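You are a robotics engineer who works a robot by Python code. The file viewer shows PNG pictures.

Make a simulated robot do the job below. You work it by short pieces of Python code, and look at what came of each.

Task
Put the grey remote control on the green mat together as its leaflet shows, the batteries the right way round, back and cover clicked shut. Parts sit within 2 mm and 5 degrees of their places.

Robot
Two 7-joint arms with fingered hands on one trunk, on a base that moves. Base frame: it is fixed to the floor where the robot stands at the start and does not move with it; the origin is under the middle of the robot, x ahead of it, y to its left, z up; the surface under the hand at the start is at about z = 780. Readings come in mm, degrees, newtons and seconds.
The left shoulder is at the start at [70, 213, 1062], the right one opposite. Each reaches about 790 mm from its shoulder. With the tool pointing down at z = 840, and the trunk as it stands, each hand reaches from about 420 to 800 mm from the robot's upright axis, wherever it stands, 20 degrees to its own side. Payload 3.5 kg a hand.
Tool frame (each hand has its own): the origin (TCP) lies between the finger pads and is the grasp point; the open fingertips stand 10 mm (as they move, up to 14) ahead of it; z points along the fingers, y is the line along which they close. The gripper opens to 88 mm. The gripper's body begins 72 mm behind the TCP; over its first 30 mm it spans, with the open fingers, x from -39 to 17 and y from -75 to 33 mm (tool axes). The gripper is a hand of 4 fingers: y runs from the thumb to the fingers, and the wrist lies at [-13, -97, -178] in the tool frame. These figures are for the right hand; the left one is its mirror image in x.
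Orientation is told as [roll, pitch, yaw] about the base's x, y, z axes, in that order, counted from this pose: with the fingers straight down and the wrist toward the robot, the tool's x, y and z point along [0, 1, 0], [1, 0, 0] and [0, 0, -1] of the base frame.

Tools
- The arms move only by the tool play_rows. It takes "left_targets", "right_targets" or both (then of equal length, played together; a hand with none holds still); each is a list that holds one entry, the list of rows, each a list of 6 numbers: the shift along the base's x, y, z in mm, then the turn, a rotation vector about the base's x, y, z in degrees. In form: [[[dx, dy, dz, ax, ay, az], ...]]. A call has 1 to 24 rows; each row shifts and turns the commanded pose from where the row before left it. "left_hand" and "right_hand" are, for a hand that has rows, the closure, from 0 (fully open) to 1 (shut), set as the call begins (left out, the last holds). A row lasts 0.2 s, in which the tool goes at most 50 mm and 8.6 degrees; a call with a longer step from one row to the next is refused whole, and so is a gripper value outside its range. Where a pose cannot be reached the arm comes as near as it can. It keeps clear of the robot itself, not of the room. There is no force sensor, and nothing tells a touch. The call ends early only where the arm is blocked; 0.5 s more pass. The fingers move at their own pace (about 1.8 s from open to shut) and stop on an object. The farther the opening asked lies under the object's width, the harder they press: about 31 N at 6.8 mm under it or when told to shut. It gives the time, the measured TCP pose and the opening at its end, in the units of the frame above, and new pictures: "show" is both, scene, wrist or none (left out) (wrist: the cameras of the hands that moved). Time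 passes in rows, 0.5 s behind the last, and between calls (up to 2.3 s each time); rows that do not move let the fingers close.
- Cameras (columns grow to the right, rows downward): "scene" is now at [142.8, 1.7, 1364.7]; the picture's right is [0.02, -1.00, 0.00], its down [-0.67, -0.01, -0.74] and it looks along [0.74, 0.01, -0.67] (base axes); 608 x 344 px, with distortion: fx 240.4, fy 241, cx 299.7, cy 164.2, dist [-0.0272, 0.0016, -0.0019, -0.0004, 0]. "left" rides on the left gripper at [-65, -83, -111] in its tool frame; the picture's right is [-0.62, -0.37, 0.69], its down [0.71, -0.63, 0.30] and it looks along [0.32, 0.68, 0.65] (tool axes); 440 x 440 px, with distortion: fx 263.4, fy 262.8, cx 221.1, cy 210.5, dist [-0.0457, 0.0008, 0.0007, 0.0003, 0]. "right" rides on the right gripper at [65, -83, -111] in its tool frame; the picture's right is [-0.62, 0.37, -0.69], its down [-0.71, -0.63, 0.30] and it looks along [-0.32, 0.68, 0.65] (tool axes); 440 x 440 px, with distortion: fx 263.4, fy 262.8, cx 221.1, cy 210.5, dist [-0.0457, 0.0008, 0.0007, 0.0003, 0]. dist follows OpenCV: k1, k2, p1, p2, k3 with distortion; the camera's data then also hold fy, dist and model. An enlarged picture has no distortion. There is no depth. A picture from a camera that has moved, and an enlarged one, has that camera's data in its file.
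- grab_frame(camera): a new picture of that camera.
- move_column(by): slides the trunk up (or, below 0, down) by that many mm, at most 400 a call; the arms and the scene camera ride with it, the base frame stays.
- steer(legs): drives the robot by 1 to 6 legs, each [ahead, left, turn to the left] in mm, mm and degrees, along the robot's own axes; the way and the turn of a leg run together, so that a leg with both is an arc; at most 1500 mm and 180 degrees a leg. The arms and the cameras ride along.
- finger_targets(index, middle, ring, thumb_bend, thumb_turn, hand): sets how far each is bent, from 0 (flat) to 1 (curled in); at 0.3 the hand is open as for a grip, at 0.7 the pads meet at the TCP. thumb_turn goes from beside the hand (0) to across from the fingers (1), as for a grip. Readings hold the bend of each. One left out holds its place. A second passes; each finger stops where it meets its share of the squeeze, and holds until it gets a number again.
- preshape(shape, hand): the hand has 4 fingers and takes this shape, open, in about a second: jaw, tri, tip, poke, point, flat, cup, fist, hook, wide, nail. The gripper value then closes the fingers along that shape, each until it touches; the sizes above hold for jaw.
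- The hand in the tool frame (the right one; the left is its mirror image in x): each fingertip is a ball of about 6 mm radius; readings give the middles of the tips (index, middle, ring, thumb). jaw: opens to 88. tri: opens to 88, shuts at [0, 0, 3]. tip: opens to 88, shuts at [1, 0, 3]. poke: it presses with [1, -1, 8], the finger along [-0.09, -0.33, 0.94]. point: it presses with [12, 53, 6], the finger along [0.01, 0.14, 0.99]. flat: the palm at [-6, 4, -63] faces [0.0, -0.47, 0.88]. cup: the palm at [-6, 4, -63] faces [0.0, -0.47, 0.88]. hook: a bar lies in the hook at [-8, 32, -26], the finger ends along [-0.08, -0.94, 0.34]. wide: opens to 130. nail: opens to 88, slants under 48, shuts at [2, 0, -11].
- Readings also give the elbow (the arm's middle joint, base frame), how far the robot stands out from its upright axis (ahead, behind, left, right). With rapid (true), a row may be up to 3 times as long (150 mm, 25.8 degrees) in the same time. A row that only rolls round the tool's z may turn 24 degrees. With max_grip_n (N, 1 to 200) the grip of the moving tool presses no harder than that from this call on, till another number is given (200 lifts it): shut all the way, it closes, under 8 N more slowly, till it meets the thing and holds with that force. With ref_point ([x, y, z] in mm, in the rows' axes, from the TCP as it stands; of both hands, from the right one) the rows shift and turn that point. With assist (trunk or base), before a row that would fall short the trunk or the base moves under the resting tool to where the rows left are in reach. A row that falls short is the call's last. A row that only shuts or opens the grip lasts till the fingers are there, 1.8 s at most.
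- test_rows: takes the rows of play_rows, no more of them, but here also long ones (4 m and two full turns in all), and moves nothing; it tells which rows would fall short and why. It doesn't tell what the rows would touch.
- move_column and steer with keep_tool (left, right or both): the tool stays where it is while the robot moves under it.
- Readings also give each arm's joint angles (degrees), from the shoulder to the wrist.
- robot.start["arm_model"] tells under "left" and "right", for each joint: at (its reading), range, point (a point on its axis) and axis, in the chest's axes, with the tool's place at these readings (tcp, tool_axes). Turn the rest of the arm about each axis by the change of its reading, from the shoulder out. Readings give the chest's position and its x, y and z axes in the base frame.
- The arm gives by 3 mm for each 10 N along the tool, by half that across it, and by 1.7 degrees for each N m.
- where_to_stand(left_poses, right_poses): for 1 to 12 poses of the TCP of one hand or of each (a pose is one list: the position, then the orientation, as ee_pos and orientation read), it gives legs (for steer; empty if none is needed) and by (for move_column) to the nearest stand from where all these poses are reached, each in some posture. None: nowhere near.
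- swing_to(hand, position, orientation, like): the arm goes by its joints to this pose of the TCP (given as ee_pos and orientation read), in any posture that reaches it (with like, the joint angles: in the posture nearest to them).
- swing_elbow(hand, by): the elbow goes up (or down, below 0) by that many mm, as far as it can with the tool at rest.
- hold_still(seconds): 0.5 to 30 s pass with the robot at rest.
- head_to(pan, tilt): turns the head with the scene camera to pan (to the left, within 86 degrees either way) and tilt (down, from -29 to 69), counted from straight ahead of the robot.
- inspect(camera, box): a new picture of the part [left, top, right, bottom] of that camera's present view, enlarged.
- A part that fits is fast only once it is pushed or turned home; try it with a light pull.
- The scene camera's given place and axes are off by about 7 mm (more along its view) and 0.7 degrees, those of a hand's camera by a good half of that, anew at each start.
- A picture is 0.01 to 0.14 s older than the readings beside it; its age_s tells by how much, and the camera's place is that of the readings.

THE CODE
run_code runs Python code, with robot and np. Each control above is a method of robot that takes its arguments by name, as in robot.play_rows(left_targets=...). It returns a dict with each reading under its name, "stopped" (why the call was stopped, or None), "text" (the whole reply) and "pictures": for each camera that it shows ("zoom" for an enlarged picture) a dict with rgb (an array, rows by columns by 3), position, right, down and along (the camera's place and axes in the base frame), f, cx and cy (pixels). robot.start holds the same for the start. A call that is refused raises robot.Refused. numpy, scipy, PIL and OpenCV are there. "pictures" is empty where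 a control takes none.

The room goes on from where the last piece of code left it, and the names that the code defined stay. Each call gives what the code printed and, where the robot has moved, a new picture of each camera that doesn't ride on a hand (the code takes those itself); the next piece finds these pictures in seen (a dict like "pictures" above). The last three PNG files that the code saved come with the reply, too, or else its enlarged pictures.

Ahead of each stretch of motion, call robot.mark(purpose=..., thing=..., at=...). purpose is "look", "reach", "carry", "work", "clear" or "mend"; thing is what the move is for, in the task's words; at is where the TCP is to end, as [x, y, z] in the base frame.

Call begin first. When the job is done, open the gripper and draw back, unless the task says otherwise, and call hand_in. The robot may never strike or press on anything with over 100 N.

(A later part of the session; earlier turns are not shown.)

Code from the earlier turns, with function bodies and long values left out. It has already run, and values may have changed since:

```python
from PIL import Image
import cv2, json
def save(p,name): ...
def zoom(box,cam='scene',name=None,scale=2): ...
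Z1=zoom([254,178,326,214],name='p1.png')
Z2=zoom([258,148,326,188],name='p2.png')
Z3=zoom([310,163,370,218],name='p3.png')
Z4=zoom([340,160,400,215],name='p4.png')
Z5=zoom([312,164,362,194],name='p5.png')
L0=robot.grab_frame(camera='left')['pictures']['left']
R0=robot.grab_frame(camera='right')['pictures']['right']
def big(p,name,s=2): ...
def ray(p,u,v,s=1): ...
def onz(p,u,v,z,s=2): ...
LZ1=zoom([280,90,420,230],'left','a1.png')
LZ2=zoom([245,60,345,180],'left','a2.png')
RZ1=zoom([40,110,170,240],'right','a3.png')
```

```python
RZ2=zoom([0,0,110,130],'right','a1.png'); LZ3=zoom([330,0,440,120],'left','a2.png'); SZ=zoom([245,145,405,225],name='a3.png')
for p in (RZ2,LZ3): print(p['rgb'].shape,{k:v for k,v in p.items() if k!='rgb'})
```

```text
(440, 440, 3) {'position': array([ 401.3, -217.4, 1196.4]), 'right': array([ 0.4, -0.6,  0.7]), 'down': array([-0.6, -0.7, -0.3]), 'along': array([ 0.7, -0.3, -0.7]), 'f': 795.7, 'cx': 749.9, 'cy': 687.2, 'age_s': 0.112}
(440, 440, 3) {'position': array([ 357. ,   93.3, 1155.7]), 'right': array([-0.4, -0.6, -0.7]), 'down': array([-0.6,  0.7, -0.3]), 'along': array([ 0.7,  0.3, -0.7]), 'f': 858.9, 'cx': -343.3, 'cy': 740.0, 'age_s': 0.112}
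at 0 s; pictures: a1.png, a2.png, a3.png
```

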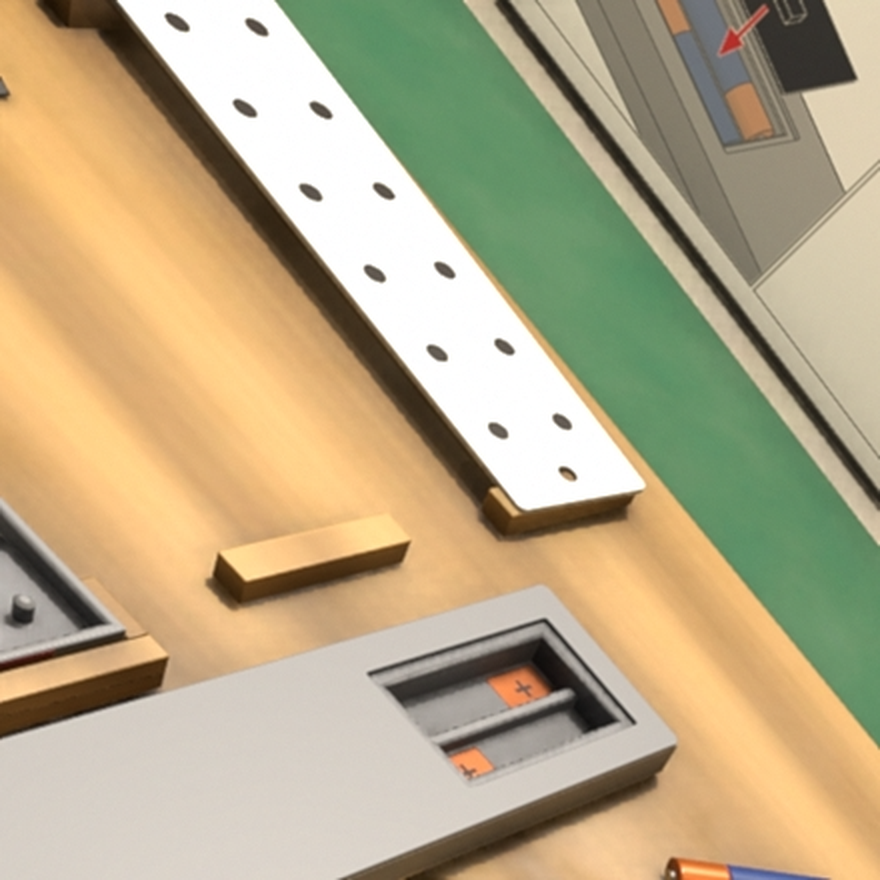

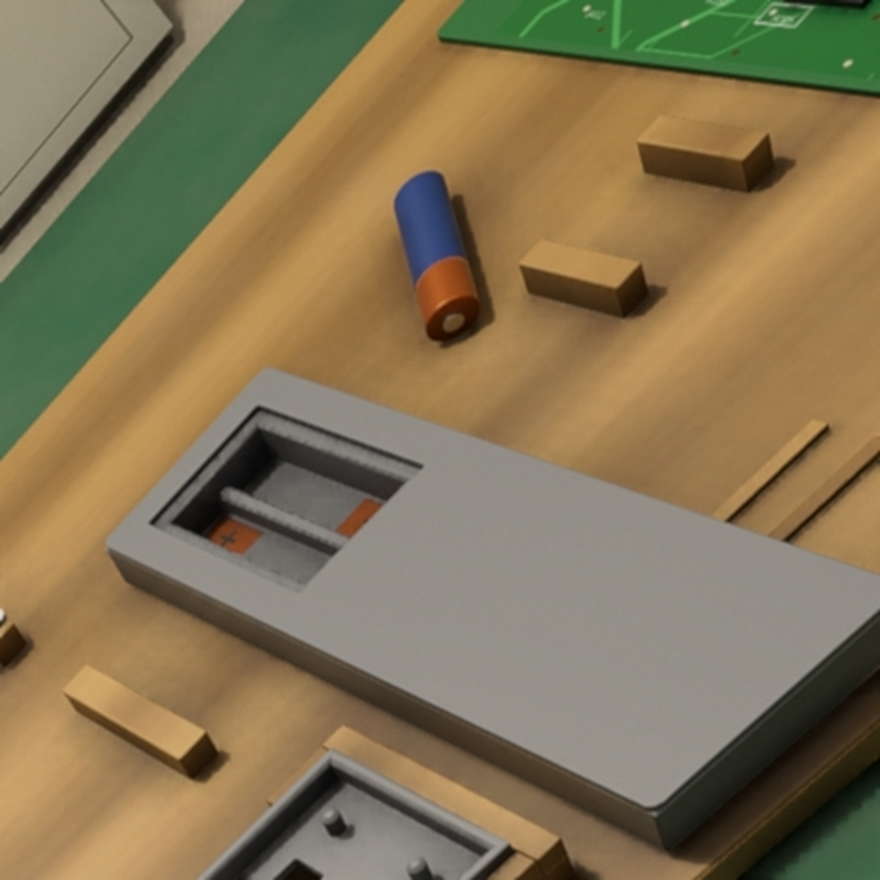

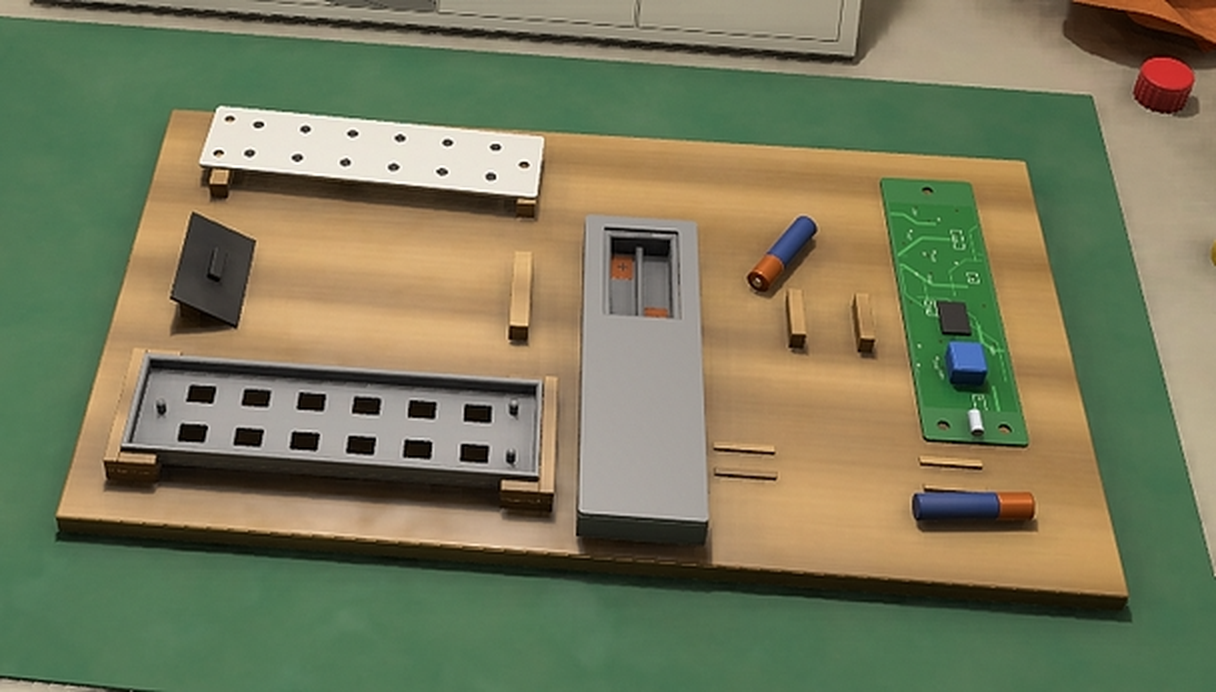

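```python
from scipy.spatial.transform import Rotation as Rot
from scipy.optimize import least_squares
OBS=[]  # (cam, pic, name, u, v, sigma) in native px of pic
def add(cam,p,d,s=2,sig=0.6):
    for n,(u,v) in d.items():
        OBS.append((cam,p,n,(u+0.5)/s-0.5,(v+0.5)/s-0.5,sig))
def blob(p,u,v,rad,s=2,dark=True):
    g=cv2.cvtColor(p['rgb'],cv2.COLOR_RGB2GRAY).astype(float)
    u=(u+0.5)/s-0.5; v=(v+0.5)/s-0.5
    for _ in range(3):
        yy,xx=np.mgrid[0:g.shape[0],0:g.shape[1]]; rr=np.hypot(xx-u,yy-v)
        ring=(rr>rad*0.85)&(rr<rad*1.05); bg=np.median(g[ring]); m=rr<rad
        w=(bg-g)*(1 if dark else -1); w=np.clip(w/ w[m].max(),0.15,0.85)-0.15; w*=m
        u=(w*xx).sum()/w.sum(); v=(w*yy).sum()/w.sum()
    return ((u+0.5)*s-0.5,(v+0.5)*s-0.5)
def rowobs(pre,p,pts,rad): return {f'{pre}{i}':blob(p,*q,rad) for i,q in enumerate(pts)}
add('scene',Z2,rowobs('kf',Z2,[(384,137),(491,148),(599,158),(708,169),(817,179),(927,189)],9),sig=0.3)
add('scene',Z2,rowobs('kn',Z2,[(363,203),(472,213),(582,224),(693,235),(804,246),(916,257)],9),sig=0.3)
add('left',LZ2,rowobs('kf',LZ2,[(209,514),(267,452),(327,388),(390,322),(454,253),(521,182)],7),sig=0.3)
add('left',LZ2,rowobs('kn',LZ2,[(238,551),(298,489),(361,424),(426,356),(492,286),(562,214)],7),sig=0.3)
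add('right',RZ2,rowobs('kf',RZ2,[(257,27),(321,110),(384,191),(444,270),(504,346),(562,421)],8),sig=0.3)
add('right',RZ2,rowobs('kn',RZ2,[(177,22),(245,107),(310,191),(374,273),(437,353),(498,430)],8),sig=0.3)
add('scene',Z2,dict(khf=(318,125),khn=(292,203),kh1=(992,230),cFL=(233,338),cFR=(378,404),cNR=(336,600),cNL=(183,535),wFL=(187,103)))
add('left',LZ2,dict(khf=(170,549),khn=(204,595),kh1=(586,150),cFL=(260,681),cFR=(366,629),cNR=(473,738),cNL=(358,793),wFL=(98,622)))
add('right',RZ2,dict(kh1=(567,473),bayFL=(546,619),bayFR=(637,722),bayNL=(367,673),bayNR=(470,785),plus=(523,688),pinf=(22,603)))
add('scene',Z1,rowobs('sf',Z1,[(297,271),(420,279),(542,288),(665,297),(789,305),(913,314)],21),sig=0.4)
add('scene',Z1,rowobs('sn',Z1,[(278,358),(402,367),(527,376),(653,385),(779,394),(906,403)],21),sig=0.4)
add('left',LZ1,rowobs('sf',LZ1,[(183,550),(248,488),(317,423),(387,356),(462,285),(540,212)],16),sig=0.4)
add('left',LZ1,rowobs('sn',LZ1,[(227,596),(295,533),(367,467),(442,398),(520,326),(602,251)],17),sig=0.4)
add('scene',Z1,dict(pin1=(206,288),pinf=(993,291),pinn=(988,398),sFL=(175,181),sFR=(1060,241),sNR=(1050,453),sNL=(118,388)),sig=1)
add('left',LZ1,dict(pin1=(155,605),pinf=(577,149),pinn=(655,193),sFL=(74,577),sFR=(579,87),sNR=(741,177),sNL=(173,692),wNL=(190,828)),sig=1)
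add('scene',Z5,dict(bayFL=(326,127),bayFR=(552,141),bayNR=(560,406),bayNL=(323,392),plus=(382,248),batA=(791,295)))
add('left',LZ3,dict(bayFL=(150,523),bayFR=(260,405),bayNR=(424,465),bayNL=(302,590),plus=(228,539),batA=(453,322),bFL=(106,545),bFR=(268,366),bNL=(655,812),pFL=(438,38)),sig=0.8)
add('scene',Z3,dict(bFL=(386,61),bFR=(571,72),bNL=(372,556)),sig=1)
add('right',RZ2,dict(bFL=(543,584),bFR=(678,743)),sig=1)
add('scene',Z4,dict(ph1=(574,58),phl=(601,447),phr=(702,453),pFL=(497,37),wFR=(737,10)))
add('right',RZ1,dict(ph1=(702,295),phl=(311,512),phr=(387,589),pFL=(670,229),batA=(322,146),wFR=(855,386)))
add('scene',SZ,dict(wNL=(57,517)))
CAMS=['scene','left','right']
OFF={c:np.zeros(6) for c in CAMS}
def camRT(cam,p,off=None):
    o=OFF[cam] if off is None else off
    R=np.array([p['right'],p['down'],p['along']],float).T
    U,_,Vt=np.linalg.svd(R); R=U@Vt
    return R@Rot.from_rotvec(np.radians(o[3:])).as_matrix(), np.array(p['position'],float)+R@o[:3]
def proj(cam,p,X,off=None,s=1):
    R,t=camRT(cam,p,off); q=(np.atleast_2d(X)-t)@R; x=q[:,0]/q[:,2]; y=q[:,1]/q[:,2]
    if p.get('dist') is not None:
        k1,k2,p1,p2,k3=p['dist']; r2=x*x+y*y; f=1+k1*r2+k2*r2*r2
        x,y=x*f+2*p1*x*y+p2*(r2+2*x*x), y*f+p1*(r2+2*y*y)+2*p2*x*y
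    uv=np.c_[p['cx']+p['f']*x,p['cy']+p.get('fy',p['f'])*y]
    uv=(uv+0.5)*s-0.5
    return uv if np.ndim(X)>1 else uv[0]
def cray(cam,p,u,v,s=2):
    u=(u+0.5)/s-0.5; v=(v+0.5)/s-0.5
    x=(u-p['cx'])/p['f']; y=(v-p['cy'])/p.get('fy',p['f'])
    if p.get('dist') is not None:
        x,y=cv2.undistortPoints(np.array([[[x,y]]],float),np.eye(3),np.array(p['dist'],float))[0,0]
    R,t=camRT(cam,p); d=R@np.array([x,y,1]); return t,d/np.linalg.norm(d)
def conz(cam,p,u,v,z,s=2):
    o,d=cray(cam,p,u,v,s); return o+d*(z-o[2])/d[2]
def tri(rays):
    A=np.zeros((3,3));b=np.zeros(3)
    for o,d in rays:
        M=np.eye(3)-np.outer(d,d);A+=M;b+=M@o
    X=np.linalg.solve(A,b); return X,[np.linalg.norm(np.cross(X-o,d)) for o,d in rays]
PT={}
def bundle(extra=None,verbose=True):
    names=sorted({o[2] for o in OBS if sum(q[2]==o[2] for q in OBS)>1}); idx={n:i for i,n in enumerate(names)}
    X0=np.array([tri([cray(o[0],o[1],o[3],o[4],1) for o in OBS if o[2]==n])[0] for n in names])
    groups={}
    for o in OBS:
        if o[2] in idx: groups.setdefault(id(o[1]),[]).append(o)
    G=[(g[0][0],g[0][1],np.array([idx[o[2]] for o in g]),np.array([o[3:5] for o in g]),np.array([o[5] for o in g])) for g in groups.values()]
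    pri={'scene':np.array([4,4,6,.45,.45,.45]),'left':np.array([2.3,2.3,3.3,.25,.25,.25]),'right':np.array([2.3,2.3,3.3,.25,.25,.25])}
    def res(x):
        off={c:x[6*i:6*i+6] for i,c in enumerate(CAMS)}; X=x[18:].reshape(-1,3)
        r=[((proj(c,p,X[ii],off[c])-uv)/sg[:,None]).ravel() for c,p,ii,uv,sg in G]
        r+=[off[c]/pri[c] for c in CAMS]
        if extra: r.append(np.array(extra({n:X[i] for n,i in idx.items()},off)))
        return np.concatenate(r)
    s=least_squares(res,np.r_[np.concatenate([OFF[c] for c in CAMS]),X0.ravel()],loss='soft_l1',f_scale=2)
    cov=np.linalg.inv(s.jac.T@s.jac); sd=np.sqrt(np.diag(cov))
    for i,c in enumerate(CAMS): OFF[c]=s.x[6*i:6*i+6]
    for n,i in idx.items(): PT[n]=s.x[18+3*i:21+3*i]
    if verbose:
        print('rms',np.sqrt(np.mean(s.fun**2)))
        for i,c in enumerate(CAMS): print(c,np.round(OFF[c],2).tolist(),np.round(sd[6*i:6*i+6],2).tolist())
        print('pt sd',sd[18:21])
bundle()
for n in PT: print(n,PT[n])
```

```text
rms 0.44582877968660056
scene [-4.29, -0.36, 10.37, -0.8, -0.42, -0.49] [2.25, 2.03, 3.74, 0.19, 0.19, 0.17]
left [-0.54, -0.2, 0.5, -0.06, -0.22, 0.11] [1.91, 2.0, 2.48, 0.21, 0.21, 0.17]
right [0.72, 2.03, -1.53, -0.03, 0.2, -0.02] [2.12, 2.12, 2.57, 0.2, 0.24, 0.17]
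pt sd [5.6 2.3 5.7]
bFL [721.  -53.  815.2]
bFR [ 718.1 -100.7  815.5]
bNL [561.1 -43.2 816.2]
batA [ 693.9 -125.3  803.8]
bayFL [714.1 -60.7 815.1]
bayFR [711.6 -92.1 815.7]
bayNL [662.2 -57.8 815.8]
bayNR [660.3 -89.  816.1]
cFL [718.6 117.5 814.5]
cFR [720.   91.2 796.5]
cNL [666.9 120.5 814.8]
cNR [667.9  94.1 797. ]
kf0 [783.3  95.2 809.6]
kf1 [780.7  73.3 809.7]
kf2 [778.2  51.4 809.6]
kf3 [775.8  29.5 809.6]
kf4 [773.2   7.6 809.7]
kf5 [770.6 -14.2 809.8]
kh1 [758.9 -27.  809.9]
khf [788.4 109.  808.2]
khn [765.5 111.9 807.2]
kn0 [763.3  97.4 809.7]
kn1 [760.7  75.5 809.7]
kn2 [758.3  53.6 809.7]
kn3 [755.7  31.7 809.8]
kn4 [753.2   9.9 809.8]
kn5 [750.7 -12.  809.8]
pFL [ 766.1 -190.   799.6]
ph1 [ 757.8 -209.6  800.2]
phl [ 619.6 -191.1  801.2]
phr [ 618.6 -214.9  801.1]
pin1 [609.2 117.1 817. ]
pinf [615.7 -20.5 813. ]
pinn [592.4 -19.3 812.7]
plus [702.6 -68.8 802.8]
sFL [639.  127.  811.5]
sFR [627.9 -32.5 813.1]
sNL [586.4 129.1 817.4]
sNR [580.3 -29.5 812.8]
sf0 [623.4 103.5 806.1]
sf1 [621.1  81.3 807.2]
sf2 [619.5  59.3 807.5]
sf3 [617.7  37.4 807.8]
sf4 [616.2  15.4 808. ]
sf5 [614.7  -6.5 808.1]
sn0 [601.  104.3 808.3]
sn1 [600.1  82.4 807.8]
sn2 [598.9  60.5 807.7]
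sn3 [597.5  38.6 807.7]
sn4 [596.2  16.6 807.8]
sn5 [594.7  -5.3 807.9]
wFL [807.  138.9 797.2]
wFR [ 780.2 -258.9  799.2]
wNL [564.1 151.3 802.5]
at 0 s; pictures: none, as the robot has not moved
```

```python
LEVEL=[['wFL','wFR','wNL'],[f'k{r}{i}' for r in 'fn' for i in range(6)],[f's{r}{i}' for r in 'fn' for i in range(6)],['sFL','sFR','sNL','sNR'],['pin1','pinf','pinn'],['bFL','bFR','bNL','bayFL','bayFR','bayNL','bayNR'],['ph1','phl','phr','pFL']]
def extra(P,off):
    r=[]
    for g in LEVEL:
        z=np.array([P[n][2] for n in g if n in P]); r+=list((z-z.mean())/0.1)
    return r
bundle(extra)
for n in PT:
    if n[:2] not in('kf','kn','sf','sn') or n[2] in '05': print(n,PT[n])
AM=robot.start['arm_model']
T0=np.array([[0,1,0],[1,0,0],[0,0,-1.]]).T
def Rtool(rpy): return Rot.from_euler('xyz',rpy,degrees=True).as_matrix()@T0
def rpy_of(R): return Rot.from_matrix(R@T0.T).as_euler('xyz',degrees=True)
def fk(h,q,pts=False):
    m=AM[h]; R=np.eye(3); t=np.zeros(3); P=[]
    for i in range(7):
        a=np.array(m['axis'][i]); a=a/np.linalg.norm(a); p=np.array(m['point'][i])
        P.append(R@p+t)
        Ri=Rot.from_rotvec(a*np.radians(q[i]-m['at'][i])).as_matrix()
        t=t+R@(p-Ri@p); R=R@Ri
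    pos=R@np.array(m['tcp'])+t; Rt=R@np.array(m['tool_axes']).T
    return (pos,Rt,P) if pts else (pos,Rt)
def ik(h,pos,R,chest=(1.6,0.8,1060.8),q0=None,n=6,seed=0,margin=4):
    rg=np.array(AM[h]['range']); lo=rg[:,0]+margin; hi=rg[:,1]-margin; mid=rg.mean(1); half=(hi-lo)/2
    pos=np.array(pos)-np.array(chest); rs=np.random.RandomState(seed); out=[]
    for k in range(n):
        qi=np.clip(q0,lo+.1,hi-.1) if (k==0 and q0 is not None) else lo+(hi-lo)*rs.uniform(.1,.9,7)
        def f(q):
            p,Rt=fk(h,q); return np.r_[p-pos,3*np.degrees(Rot.from_matrix(Rt@R.T).as_rotvec()),0.5*((q-mid)/half)**3]
        s=least_squares(f,qi,bounds=(lo,hi),max_nfev=60)
        out.append((np.linalg.norm(s.fun[:6]),np.abs((s.x-mid)/half).max(),s.x))
    out.sort(key=lambda o:(o[0]>1,o[1] if o[0]<=1 else o[0])); return out
print(robot.where_to_stand(right_poses=[[767,41,812,0,0,-6.5],[608,49,822,0,0,176]])['text'])
print(robot.where_to_stand(left_poses=[[767,41,812,0,0,-6.5],[608,49,822,0,0,176]])['text'])
print(robot.where_to_stand(right_poses=[[767,41,812,0,0,173.5],[608,49,822,0,0,-4]])['text'])
print(robot.where_to_stand(left_poses=[[767,41,812,0,0,173.5],[608,49,822,0,0,-4]])['text'])
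```

```text
rms 0.44338578643291876
scene [-4.43, 0.31, 11.67, -0.67, -0.37, -0.51] [2.12, 1.91, 3.5, 0.17, 0.17, 0.14]
left [-0.47, -0.16, 0.56, 0.11, -0.24, 0.05] [1.86, 2.0, 2.48, 0.16, 0.18, 0.14]
right [1.0, 1.84, -1.76, 0.08, 0.2, -0.02] [2.13, 2.08, 2.57, 0.17, 0.18, 0.16]
pt sd [5.2 2.1 4.9]
bFL [719.3 -53.1 818.4]
bFR [ 716.7 -100.6  818.4]
bNL [560.7 -43.3 818.4]
batA [ 692.7 -125.1  806.7]
bayFL [712.3 -60.8 818.4]
bayFR [710.4 -92.1 818.4]
bayNL [661.3 -57.9 818.4]
bayNR [659.6 -89.  818.5]
cFL [716.9 116.4 817.6]
cFR [718.4  90.2 799.7]
cNL [665.9 119.4 817.5]
cNR [667.   93.2 799.7]
kf0 [781.1  94.1 813. ]
kf5 [768.7 -14.6 813. ]
kh1 [757.1 -27.3 813.1]
khf [785.9 107.8 811.8]
khn [763.3 110.7 810.7]
kn0 [761.2  96.3 813. ]
kn5 [749.  -12.4 813. ]
pFL [ 763.9 -189.3  803.3]
ph1 [ 756.2 -208.9  803.3]
phl [ 619.3 -190.6  803.4]
phr [ 618.2 -214.3  803.3]
pin1 [611.7 116.7 815.5]
pinf [615.  -20.8 815.5]
pinn [591.6 -19.5 815.5]
plus [701.3 -68.9 805.7]
sFL [636.9 125.7 815.6]
sFR [627.3 -32.7 815.6]
sNL [589.1 128.8 815.6]
sNR [579.7 -29.7 815.6]
sf0 [621.6 102.3 810. ]
sf5 [614.5  -6.9 810. ]
sn0 [601.  103.5 810. ]
sn5 [594.4  -5.7 810. ]
wFL [802.3 137.1 802.8]
wFR [ 778.1 -257.8  802.8]
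wNL [565.2 150.6 802.8]
legs: [[225.0, 75.0, 0.0]]
by: 0.0
legs: [[225.0, 0.0, 0.0]]
by: 0.0
legs: [[300.0, -75.0, 0.0], [0.0, 0.0, 30.0]]
by: 0.0
legs: [[375.0, -375.0, 0.0]]
by: 0.0
at 0 s; pictures: scene
```

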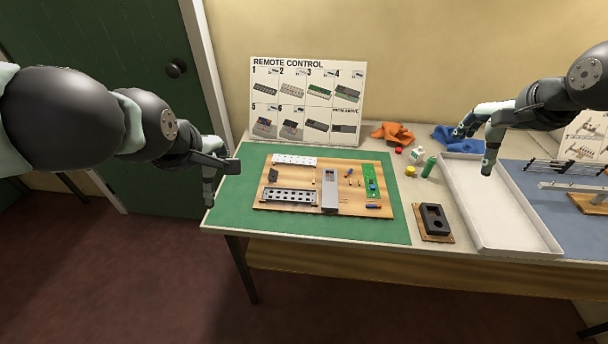

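```python
S0=seen['scene']
print({k:v for k,v in S0.items() if k!='rgb'})
for q in [(200,227),(411,246),(560,262),(243,142),(249,141),(360,149)]: print(q,conz('scene',S0,*q,787,1))
import time; t=time.time()
for h in ('right','left'):
  for dx,dy,dz in [(100,0,0),(150,0,0),(150,0,100),(150,100,100),(200,50,0),(200,50,100)]:
    ch=(dx+1.6,dy,1060.8+dz); o=[]
    for pos,yaw in [([767,41,810],-6.5),([608,49,820],176)]:
        e,m,q=ik(h,pos,Rtool([0,0,yaw]),ch,n=4)[0]; o.append(f'e{e:.0f} m{m:.2f} {np.round(q).astype(int).tolist()}')
    print(h,dx,dy,dz,o)
print(time.time()-t)
```

```text
{'position': array([ 142.8,    1.7, 1364.7]), 'right': array([ 0., -1.,  0.]), 'down': array([-0.7, -0. , -0.7]), 'along': array([ 0.7,  0. , -0.7]), 'f': 240.4, 'cx': 299.7, 'cy': 164.2, 'fy': 241.0, 'dist': array([-0.,  0., -0., -0.,  0.]), 'model': 'radial', 'age_s': 0.119}
(200, 227) [507.6 287.7 787. ]
(411, 246) [ 467.1 -273.4  787. ]
(560, 262) [ 427.2 -637.8  787. ]
(243, 142) [889.5 245.8 787. ]
(249, 141) [896.5 223.6 787. ]
(360, 149) [ 860.2 -202.6  787. ]
right 100 0 0 ['e0 m0.94 [81, -14, 119, 24, 51, 51, -77]', 'e38 m1.00 [105, -19, 35, 41, 49, -85, 168]']
right 150 0 0 ['e0 m0.87 [95, -9, 75, 51, 67, 20, -24]', 'e19 m1.00 [108, -19, 41, 50, 56, -81, 168]']
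right 150 0 100 ['e0 m0.84 [72, -6, 98, 44, 53, 47, -53]', 'e24 m1.00 [94, -19, 39, 44, 52, -71, 168]']
right 150 100 100 ['e0 m0.67 [89, 8, 64, 66, 51, 25, -25]', 'e0 m0.95 [95, -15, 28, 47, 54, -79, 159]']
right 200 50 0 ['e0 m0.79 [107, 2, 62, 83, 63, 17, -2]', 'e0 m1.00 [110, -10, 50, 68, 64, -71, 167]']
right 200 50 100 ['e0 m0.74 [90, 2, 64, 75, 58, 30, -11]', 'e0 m0.97 [96, -13, 46, 58, 63, -64, 164]']
left 100 0 0 ['e0 m0.72 [100, 4, 61, 56, 47, 4, -39]', 'e3 m1.00 [104, -19, 13, 40, 31, -99, 168]']
left 150 0 0 ['e0 m0.64 [104, 11, 62, 76, 50, 13, -29]', 'e0 m0.97 [112, -17, 26, 58, 51, -87, 156]']
left 150 0 100 ['e0 m0.64 [88, 10, 66, 68, 43, 22, -40]', 'e0 m0.99 [96, -18, 22, 47, 49, -81, 156]']
left 150 100 100 ['e0 m0.83 [76, -5, 90, 46, 49, 34, -58]', 'e31 m1.00 [96, -19, 37, 49, 45, -71, 168]']
left 200 50 0 ['e0 m0.72 [104, 6, 67, 84, 58, 19, -19]', 'e0 m0.96 [113, -15, 43, 67, 61, -76, 161]']
left 200 50 100 ['e0 m0.70 [88, 6, 67, 77, 50, 29, -28]', 'e0 m0.99 [97, -18, 39, 56, 59, -69, 159]']
23.880228757858276
at 0 s; pictures: none, as the robot has not moved
```

```python
ST=robot.start
CMD={h:(np.array(ST[h+'_ee_pos'],float),Rtool(ST[h+'_orientation'])) for h in('left','right')}
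def rows_to(p0,R0,wps):
    rows=[]
    for p,R in wps:
        p=np.array(p,float); rows.append([float(x) for x in np.r_[p-p0,np.degrees(Rot.from_matrix(R@R0.T).as_rotvec())]]); p0,R0=p,R
    return rows
def test(h,wps,base=(0,0,0,0),p0=None):
    Rb=Rot.from_euler('z',-base[2],degrees=True).as_matrix()
    w=[(Rb@(np.array(p,float)-[base[0],base[1],base[3]]),Rb@R) for p,R in wps]
    return robot.test_rows(**{h+'_targets':[rows_to(*CMD[h],w)]})
Y=lambda y:Rtool([0,0,y])
def kp(sign): 
    e=176 if sign>0 else -184
    return [([767,41,880],Y(-6.5)),([767,41,810],Y(-6.5)),([767,41,860],Y(-6.5))]+[(np.array([767,41,860])+np.array([-159,8,0])*k/6,Y(-6.5+(e+6.5)*k/6)) for k in range(1,7)]+[([608,49,818],Y(e))]
for h,sg,b in [('left',1,(150,-50,0,0)),('left',1,(150,-100,0,0)),('left',1,(200,-50,0,0)),('left',-1,(150,0,0,0)),('left',-1,(150,-100,0,0)),('right',1,(150,100,0,0)),('right',1,(200,100,0,0)),('right',-1,(150,100,0,0)),('right',-1,(200,100,0,0))]:
    print(h,sg,b,test(h,kp(sg),b)['text'],'\n')
```

```text
left 1 (150, -50, 0, 0) left hand would fall short: row 6, 7, 8, 9, 10 (row 6: the arm would meet the robot's body; short by 3.0 mm and 3.0 degrees; another posture of the arm reaches the last pose; with assist the robot looks for a place from which the rows are in reach)
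left fingertips at the last pose, as now bent (base frame): [[409.0, 107.0, 817.0], [407.0, 93.0, 816.0], [406.0, 79.0, 819.0], [507.0, 95.0, 818.0]] 

left 1 (150, -100, 0, 0) left hand would fall short: row 7, 8, 9, 10 (row 7: the arm would meet the robot's body; short by 7.0 mm and 8.0 degrees; another posture of the arm reaches the last pose; with assist the robot looks for a place from which the rows are in reach)
left fingertips at the last pose, as now bent (base frame): [[409.0, 157.0, 817.0], [407.0, 143.0, 816.0], [406.0, 129.0, 819.0], [507.0, 145.0, 818.0]] 

left 1 (200, -50, 0, 0) left hand would fall short: row 7, 8, 9, 10 (row 7: the arm would meet the robot's body; short by 14.0 mm and 16.0 degrees; another posture of the arm reaches the last pose; with assist the robot looks for a place from which the rows are in reach)
left fingertips at the last pose, as now bent (base frame): [[359.0, 107.0, 817.0], [357.0, 93.0, 816.0], [356.0, 79.0, 819.0], [457.0, 95.0, 818.0]] 

left -1 (150, 0, 0, 0) every row is in reach
left fingertips at the last pose, as now bent (base frame): [[409.0, 57.0, 817.0], [407.0, 43.0, 816.0], [406.0, 29.0, 819.0], [507.0, 45.0, 818.0]] 

left -1 (150, -100, 0, 0) every row is in reach
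left fingertips at the last pose, as now bent (base frame): [[409.0, 157.0, 817.0], [407.0, 143.0, 816.0], [406.0, 129.0, 819.0], [507.0, 145.0, 818.0]] 

right 1 (150, 100, 0, 0) every row is in reach
right fingertips at the last pose, as now bent (base frame): [[408.0, -52.0, 817.0], [408.0, -38.0, 816.0], [409.0, -24.0, 819.0], [507.0, -54.0, 818.0]] 

right 1 (200, 100, 0, 0) every row is in reach
right fingertips at the last pose, as now bent (base frame): [[358.0, -52.0, 817.0], [358.0, -38.0, 816.0], [359.0, -24.0, 819.0], [457.0, -54.0, 818.0]] 

right -1 (150, 100, 0, 0) right hand would fall short: row 5, 6, 7, 8, 9, 10 (row 5: the arm would meet the robot's body; short by 10.0 mm and 11.0 degrees; another posture of the arm reaches the last pose; with assist the robot looks for a place from which the rows are in reach)
right fingertips at the last pose, as now bent (base frame): [[408.0, -52.0, 817.0], [408.0, -38.0, 816.0], [409.0, -24.0, 819.0], [507.0, -54.0, 818.0]] 

right -1 (200, 100, 0, 0) right hand would fall short: row 6, 7, 8, 9, 10 (row 6: the arm would meet the robot's body; short by 21.0 mm and 24.0 degrees; another posture of the arm reaches the last pose; with assist the robot looks for a place from which the rows are in reach)
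right fingertips at the last pose, as now bent (base frame): [[358.0, -52.0, 817.0], [358.0, -38.0, 816.0], [359.0, -24.0, 819.0], [457.0, -54.0, 818.0]]
at 0 s; pictures: scene
```

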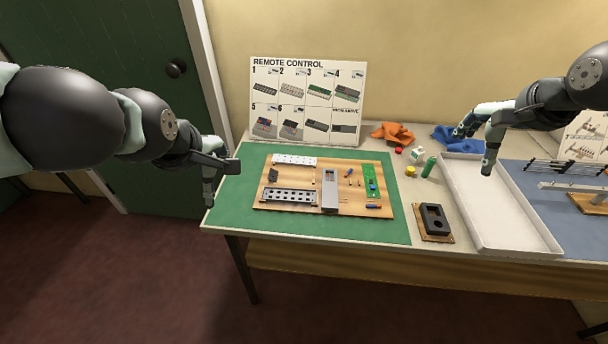

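```python
def seq(pg,yg,pp,yp,Rg=None):
    pg=np.array(pg,float);pp=np.array(pp,float);up=np.array([0,0,50.]); Rg=Y(yg) if Rg is None else Rg
    return [(pg+up,Rg),(pg,Rg),(pg+up,Rg),((pg+pp)/2+up,Y((yg+yp)/2)),(pp+up,Y(yp)),(pp,Y(yp))]
Rcov=Rot.from_euler('x',34,degrees=True).as_matrix()@Y(-94)
jobs=[('pcb R','right',seq([655,-204,805],-4,[605,12,820],86)),('pcb L','left',seq([655,-204,805],-94,[605,12,820],-4)),
('back L','left',seq([640,-73,805],-94,[608,49,825],-4)),('back R','right',seq([640,-73,805],-94,[608,49,825],-4)),
('batB R','right',seq([590,-203,800],0,[618,98,830],-4)),('batA R','right',seq([712,-137,800],60,[604,99,830],-4)),
('batB L','left',seq([590,-203,800],0,[618,98,830],-4)),('batA L','left',seq([712,-137,800],60,[604,99,830],-4)),
('cov L','left',seq([692,105,810],-94,[611,98,830],-4,Rcov)),('key L','left',kp(-1))]
for b in [(150,0,0,0),(130,-30,0,0),(170,-30,0,0)]:
    print(b)
    for n,h,w in jobs: print('  ',n,test(h,w,b)['text'].split('\n')[0][:150])
    for pos,yaw,q0 in [([767,41,810],-6.5,[100,4,61,56,47,4,-39]),([608,49,820],176,[100,20,20,70,-40,-70,-150])]:
        e,m,q=ik('left',pos,Y(yaw),(b[0]+1.6,b[1],1060.8),q0=q0,n=1)[0]; print(f'e{e:.0f} m{m:.2f} {np.round(q).astype(int).tolist()}')
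```

```text
(150, 0, 0, 0)
   pcb R every row is in reach
   pcb L every row is in reach
   back L every row is in reach
   back R right hand would fall short: row 1, 2, 3, 4, 5, 6 (row 1: the arm would meet the robot's body; short by 273.0 mm and 82.0 degrees; another posture of 
   batB R right hand would fall short: row 5, 6 (row 5: the arm would meet the robot's body; short by 36.0 mm and 0.0 degrees; another posture of the arm reache
   batA R right hand would fall short: row 5 (row 5: the arm would meet the robot's body; short by 119.0 mm and 29.0 degrees; another posture of the arm reaches
   batB L left hand would fall short: row 1, 2, 3, 4 (row 1: the arm would meet the robot's body; short by 87.0 mm and 0.0 degrees; another posture of the arm r
   batA L left hand would fall short: row 1, 2, 3, 4 (row 1: the arm would meet the robot's body; short by 153.0 mm and 25.0 degrees; another posture of the arm
   cov L every row is in reach
   key L every row is in reach
e0 m0.66 [107, 9, 57, 77, 47, 10, -26]
e0 m0.91 [111, -12, 9, 59, -50, -87, -120]
(130, -30, 0, 0)
   pcb R every row is in reach
   pcb L every row is in reach
   back L every row is in reach
   back R right hand would fall short: row 1, 2, 3, 4, 5, 6 (row 1: the arm would meet the robot's body; short by 292.0 mm and 82.0 degrees; another posture of 
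   batB R right hand would fall short: row 5, 6 (row 5: the arm would meet the robot's body; short by 67.0 mm and 0.0 degrees; the last pose is in reach with th
   batA R right hand would fall short: row 4, 5, 6 (row 4: the arm would meet the robot's body; short by 8.0 mm and 2.0 degrees; the last pose is in reach with 
   batB L left hand would fall short: row 1, 2, 3 (row 1: the arm would meet the robot's body; short by 58.0 mm and 0.0 degrees; another posture of the arm reac
   batA L left hand would fall short: row 1, 2, 3, 4 (row 1: the arm would meet the robot's body; short by 133.0 mm and 22.0 degrees; another posture of the arm
   cov L every row is in reach
   key L every row is in reach
e0 m0.62 [106, 12, 55, 74, 44, 8, -31]
e0 m0.86 [108, -8, 9, 54, -49, -91, -122]
(170, -30, 0, 0)
   pcb R every row is in reach
   pcb L every row is in reach
   back L every row is in reach
   back R right hand would fall short: row 1, 2, 3, 4, 5, 6 (row 1: the arm would meet the robot's body; short by 299.0 mm and 84.0 degrees; another posture of 
   batB R right hand would fall short: row 5, 6 (row 5: the arm would meet the robot's body; short by 65.0 mm and 0.0 degrees; another posture of the arm reache
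   batA R right hand would fall short: row 4, 5, 6 (row 4: the arm would meet the robot's body; short by 9.0 mm and 2.0 degrees; another posture of the arm reac
   batB L left hand would fall short: row 1, 2, 3 (row 1: the arm would meet the robot's body; short by 60.0 mm and 0.0 degrees; another posture of the arm reac
   batA L left hand would fall short: row 1, 2, 3, 4 (row 1: the arm would meet the robot's body; short by 124.0 mm and 21.0 degrees; another posture of the arm
   cov L every row is in reach
   key L every row is in reach
e0 m0.59 [110, 15, 53, 87, 45, 13, -23]
e0 m0.93 [118, -13, 2, 73, -47, -78, -129]
at 0 s; pictures: scene
```

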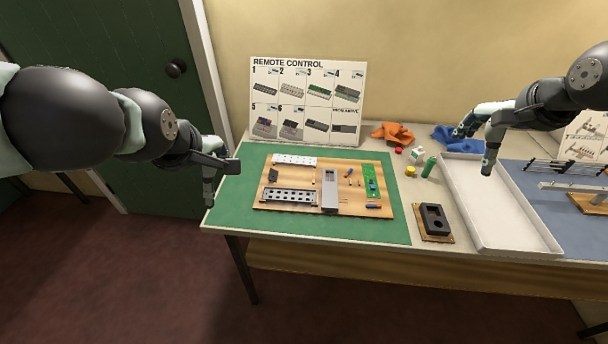

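```python
robot.mark(purpose='reach',thing='keypad of the remote control',at=[575,144,1044])
r=robot.steer(legs=[[135,-15,0]]); ST=r; print(r['text'])
L1=robot.grab_frame(camera='left')['pictures']['left']; R1=robot.grab_frame(camera='right')['pictures']['right']
big(L1,'L0.png'); big(R1,'R0.png')
```

```text
time: 1.9
left_ee_pos: [580.1, 144.6, 1044.1]
left_orientation: [0.0, 0.2, 0.1]
left_opening: 87.6
left_shape: jaw
left_bend: [0.3, 0.3, 0.3, 0.3, 0.97]
left_fingertips: [[-4.8, 49.8, 1.7], [8.7, 50.0, 3.3], [23.1, 50.6, -0.2], [-0.6, -49.9, 0.8]]
left_joint angles: [169.8, 27.5, 40.2, 124.7, 48.2, -17.0, -3.1]
left_elbow: [276.3, 319.3, 1321.7]
right_ee_pos: [623.7, -297.8, 1084.2]
right_orientation: [0.0, 0.2, 0.0]
right_opening: 87.7
right_shape: jaw
right_bend: [0.3, 0.3, 0.3, 0.3, 0.97]
right_fingertips: [[5.1, 49.2, 2.4], [-8.9, 50.1, 2.5], [-23.0, 50.5, 0.6], [0.3, -49.9, 1.0]]
right_joint angles: [169.8, -11.9, -33.9, 108.7, -36.3, -27.4, 1.4]
right_elbow: [280.1, -181.7, 1343.6]
trunk travel left (down, up): [-625.0, 215.0]
robot x, y, heading: [137.7, -15.1, -0.0]
stands out: [552.0, 265.0, 406.0, 339.0]
chest position: [141.0, -14.4, 1062.1]
chest axes: [[1.0, -0.0001, -0.0037], [0.0001, 1.0, 0.0], [0.0037, 0.0, 1.0]]
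head pan, tilt: [1.0, 41.9]
at 2 s; pictures: scene, L0.png, R0.png
```

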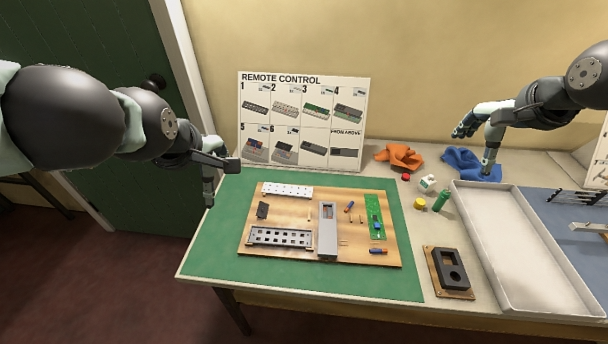

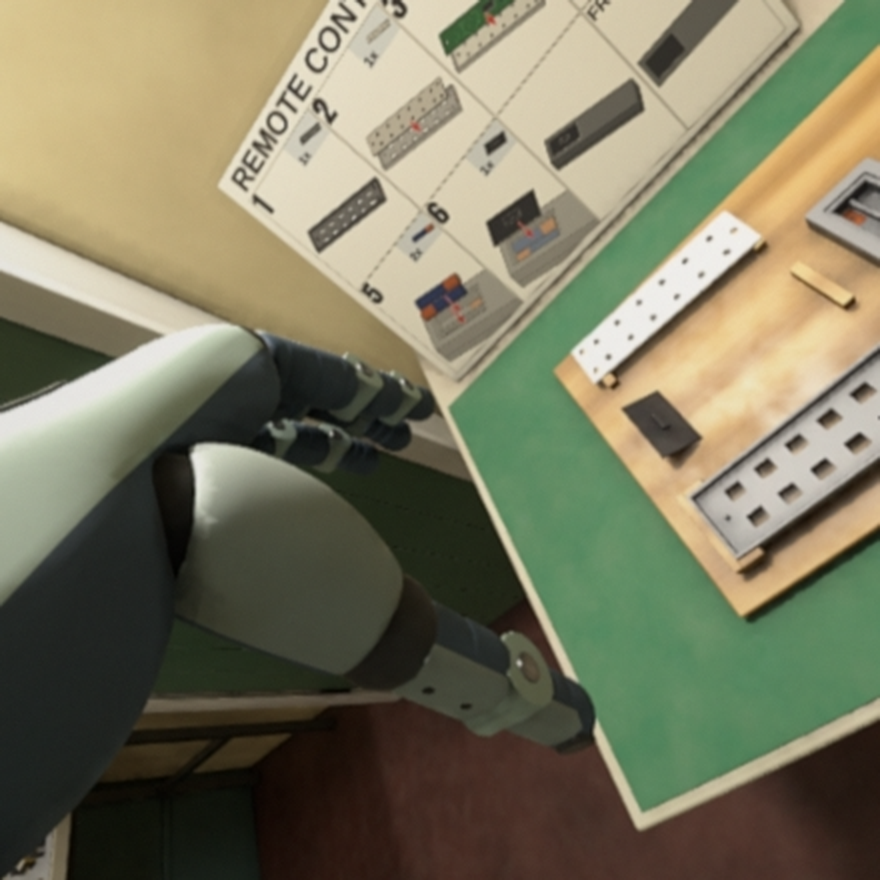

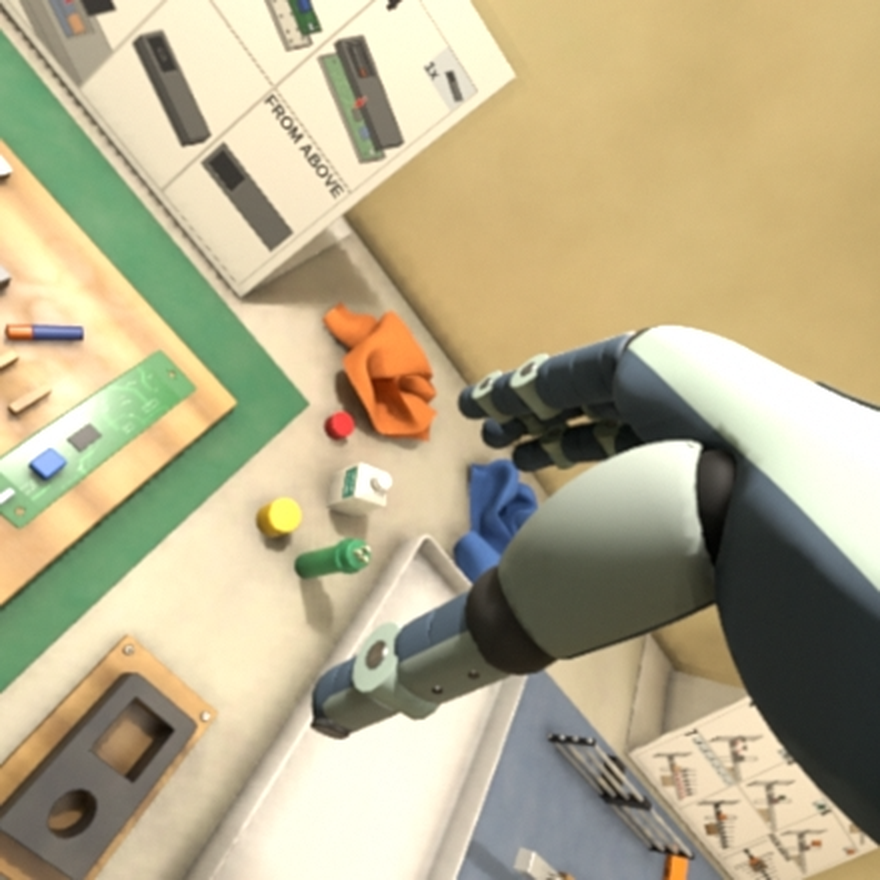

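```python
def look(cam,X,rad,name=None,base=None,scale=2,aspect=None):
    # enlarged picture about world point X with half-size rad px
    p=base or robot.grab_frame(camera=cam)['pictures'][cam]
    u,v=proj(cam,p,np.array(X,float)); H,W=p['rgb'].shape[:2]
    ru=rad; rv=rad*H/W
    u=np.clip(u,ru,W-ru); v=np.clip(v,rv,H-rv)
    return zoom([int(u-ru),int(v-rv),int(u+ru),int(v+rv)],cam,name,scale)
S1a=look('scene',[608,49,812],42,'a1.png'); S1b=look('scene',[740,45,812],42,'a2.png'); L1a=look('left',[700,70,810],85,'a3.png')
```

```text
at 2 s; pictures: a1.png, a2.png, a3.png
```

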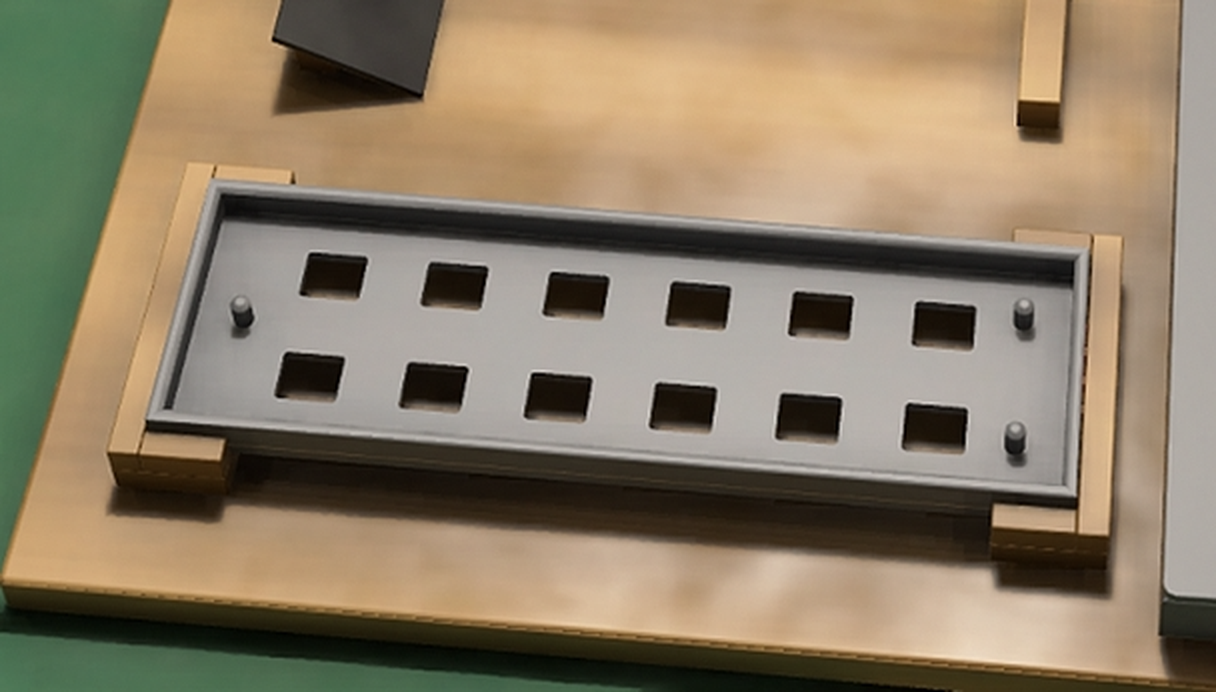

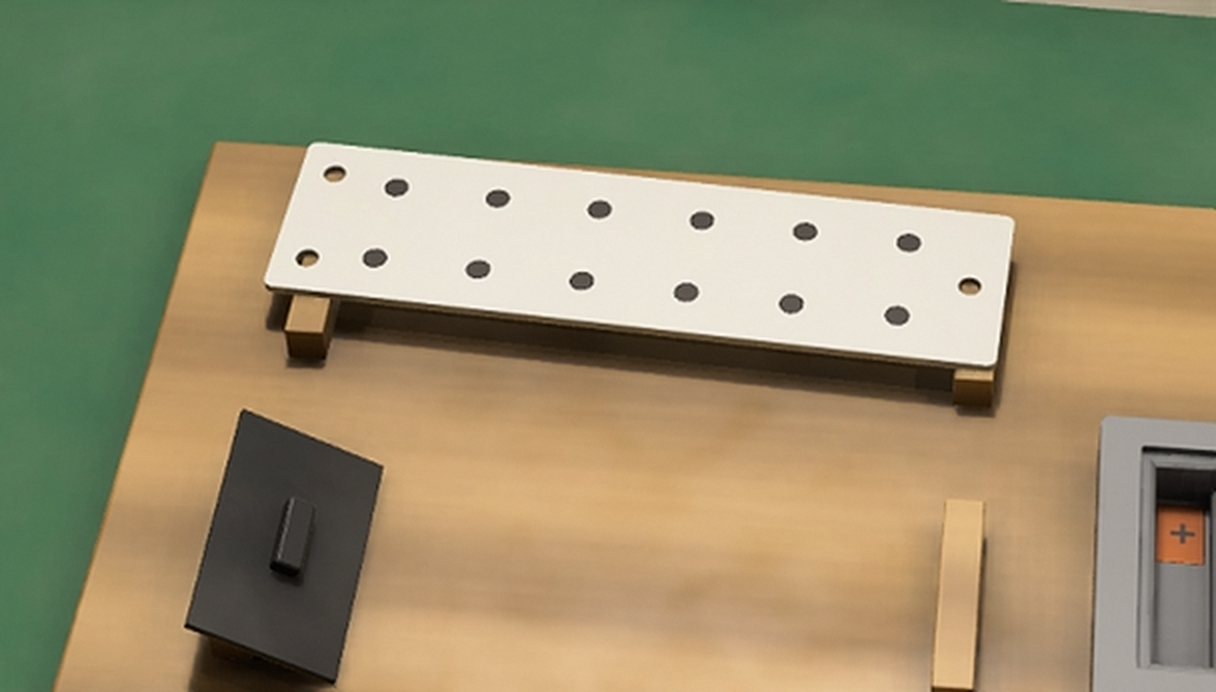

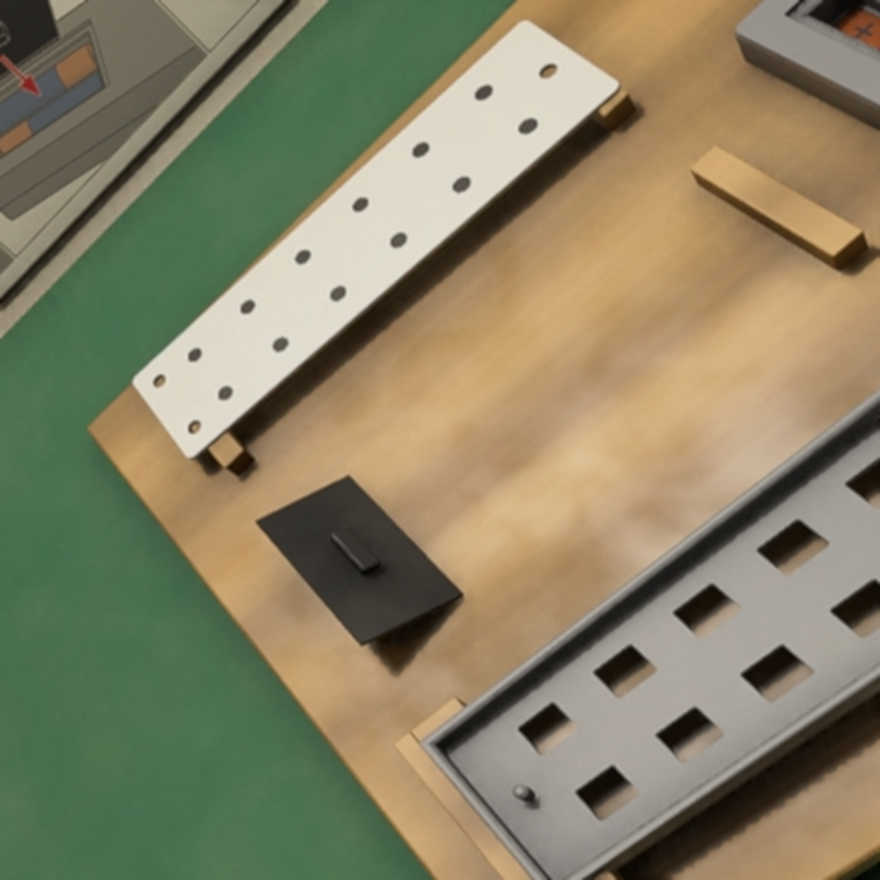

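```python
SHOT={}
def skey(cam,p): return (cam,)+tuple(np.round(p['position'],1))+tuple(np.round(p['along'],4))
def camRT(cam,p,off=None):
    o=OFF[cam]+SHOT.get(skey(cam,p),0) if off is None else off
    if '_R' not in p:
        R=np.array([p['right'],p['down'],p['along']],float).T
        U,_,Vt=np.linalg.svd(R); p['_R']=U@Vt
    R=p['_R']
    return R@Rot.from_rotvec(np.radians(o[3:])).as_matrix(), np.array(p['position'],float)+R@o[:3]
SP=np.array([.3,.3,.3,.06,.06,.06])
def bundle(extra=None,verbose=True):
    from collections import Counter
    cnt={}
    for o in OBS: cnt.setdefault(o[2],set()).add(skey(o[0],o[1]))
    names=sorted(n for n in cnt if len(cnt[n])>1); idx={n:i for i,n in enumerate(names)}
    X0=np.array([PT[n] if n in PT else tri([cray(o[0],o[1],o[3],o[4],1) for o in OBS if o[2]==n])[0] for n in names])
    groups={}
    for o in OBS:
        if o[2] in idx: groups.setdefault(id(o[1]),[]).append(o)
    shots=sorted({skey(g[0][0],g[0][1]) for g in groups.values()}); si={k:i for i,k in enumerate(shots)}; ns=len(shots)
    G=[(g[0][0],g[0][1],np.array([idx[o[2]] for o in g]),np.array([o[3:5] for o in g]),np.array([o[5] for o in g]),si[skey(g[0][0],g[0][1])]) for g in groups.values()]
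    pri={'scene':np.array([4,4,7,.45,.45,.45]),'left':np.array([2.3,2.3,3.8,.25,.25,.25]),'right':np.array([2.3,2.3,3.8,.25,.25,.25])}
    n0=18+6*ns
    def res(x):
        off={c:x[6*i:6*i+6] for i,c in enumerate(CAMS)}; so=x[18:n0].reshape(-1,6); X=x[n0:].reshape(-1,3)
        r=[((proj(c,p,X[ii],off[c]+so[k])-uv)/sg[:,None]).ravel() for c,p,ii,uv,sg,k in G]
        r+=[off[c]/pri[c] for c in CAMS]; r.append((so/SP).ravel())
        if extra: r.append(np.array(extra({n:X[i] for n,i in idx.items()},off)))
        return np.concatenate(r)
    s=least_squares(res,np.r_[np.concatenate([OFF[c] for c in CAMS]),np.concatenate([SHOT.get(k,np.zeros(6)) for k in shots]),X0.ravel()],loss='soft_l1',f_scale=2,max_nfev=25)
    cov=np.linalg.inv(s.jac.T@s.jac); sd=np.sqrt(np.diag(cov))
    for i,c in enumerate(CAMS): OFF[c]=s.x[6*i:6*i+6]
    for k,i in si.items(): SHOT[k]=s.x[18+6*i:24+6*i]
    for n,i in idx.items(): PT[n]=s.x[n0+3*i:n0+3+3*i]
    if verbose:
        print('rms',round(np.sqrt(np.mean(s.fun**2)),3))
        for i,c in enumerate(CAMS): print(c,np.round(OFF[c],2).tolist(),np.round(sd[6*i:6*i+6],2).tolist())
        i=idx['sf2']; print('pt sd',sd[n0+3*i:n0+3*i+3])
        print('shot rms',np.round(np.sqrt((s.x[18:n0].reshape(-1,6)**2).mean(0)),2).tolist())
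add('scene',S1b,rowobs('kf',S1b,[(396,187),(497,198),(599,209),(702,220),(805,231),(908,242)],9),sig=0.3)
add('scene',S1b,rowobs('kn',S1b,[(374,258),(478,269),(581,281),(686,292),(791,303),(897,315)],9),sig=0.3)
add('left',L1a,rowobs('kf',L1a,[(194,355),(247,306),(302,257),(360,204),(420,149),(484,92)],7),sig=0.3)
add('left',L1a,rowobs('kn',L1a,[(225,392),(280,344),(338,293),(398,240),(461,184),(527,126)],7),sig=0.3)
add('scene',S1b,dict(khf=(335,173),khn=(307,258),kh1=(969,286),cFL=(243,409),cFR=(383,466),cNR=(334,682),cNL=(186,626),wFL=(215,141),bayFL=(1141,446),bayNL=(1136,668),plus=(1182,533)))
add('left',L1a,dict(khf=(159,380),khn=(194,427),kh1=(548,70),cFL=(257,521),cFR=(349,476),cNR=(463,595),cNL=(363,644),wFL=(88,428),plus=(863,32),pin1=(521,791),sFL=(419,741),sf0=(546,728),sf1=(625,670),sf2=(707,610),sf3=(793,546),sn0=(607,792),sn1=(690,733),sn2=(777,672)),sig=0.7)
add('scene',S1a,dict(sf0=(334,276),sf1=(454,286),sf2=(576,296),sf3=(698,306),sf4=(821,316),sf5=(944,326),sn0=(310,377),sn1=(434,388),sn2=(558,398),sn3=(683,408),sn4=(809,418),sn5=(935,429)),sig=0.5)
add('scene',S1a,dict(pin1=(240,301),pinf=(1023,304),pinn=(1015,428),sFL=(211,179),sFR=(1089,246),sNR=(1077,498),sNL=(146,421),wNL=(1,583)),sig=1)
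S1c=look('scene',[670,-205,800],50,'a1.png'); S1d=look('scene',[640,-73,810],62,'a2.png'); R1a=look('right',[700,-190,800],65,'a3.png')
bundle(extra)
def showpts():
    print('; '.join(f'{n} {PT[n]}' for n in PT if n[:2] not in('kf','kn','sf','sn') or n[2] in '05'))
showpts()
```

```text
rms 0.469
scene [-5.28, -0.12, 9.34, -0.79, -0.32, -0.43] [2.05, 1.87, 2.62, 0.14, 0.15, 0.12]
left [-1.03, 0.67, 1.75, 0.06, -0.18, 0.18] [1.81, 1.79, 2.57, 0.14, 0.15, 0.12]
right [1.75, 2.99, -0.26, -0.06, 0.15, 0.01] [1.92, 2.01, 2.5, 0.15, 0.15, 0.14]
pt sd [2.6 2.  2.5]
shot rms [0.1, 0.05, 0.08, 0.0, 0.02, 0.01]
bFL [723.1 -53.7 812.7]; bFR [ 720.4 -101.7  812.7]; bNL [562.9 -43.7 812.7]; batA [ 696.1 -126.5  800.8]; bayFL [716.1 -61.4 812.7]; bayFR [714.1 -93.1 812.7]; bayNL [664.4 -58.3 812.7]; bayNR [662.7 -89.9 812.8]; cFL [720.6 117.8 812.4]; cFR [719.5  91.1 796.5]; cNL [668.9 120.8 812.4]; cNR [667.8  94.2 796.8]; kf0 [786.   95.2 807. ]; kf5 [773.3 -14.8 807. ]; kh1 [761.5 -27.6 807.1]; khf [790.5 109.  806.2]; khn [766.1 111.8 806.4]; kn0 [766.   97.5 807. ]; kn5 [753.3 -12.5 807. ]; pFL [ 768.  -191.5  797.3]; ph1 [ 760.1 -211.3  797.4]; phl [ 621.9 -192.6  797.4]; phr [ 620.8 -216.6  797.4]; pin1 [614.7 118.3 810.1]; pinf [617.8 -20.8 810.1]; pinn [594.1 -19.4 810.1]; plus [705.1 -69.6 799.6]; sFL [639.9 127.6 810.3]; sFR [630.  -32.7 810.3]; sNL [591.5 130.6 810.3]; sNR [581.7 -29.8 810.3]; sf0 [624.  103.7 804.8]; sf5 [616.8  -6.7 804.8]; sn0 [603.6 104.9 804.8]; sn5 [596.6  -5.5 804.8]; wFL [808.1 138.8 796.2]; wFR [ 782.7 -260.9  796.3]; wNL [568.4 153.1 796.3]
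at 2 s; pictures: a1.png, a2.png, a3.png
```

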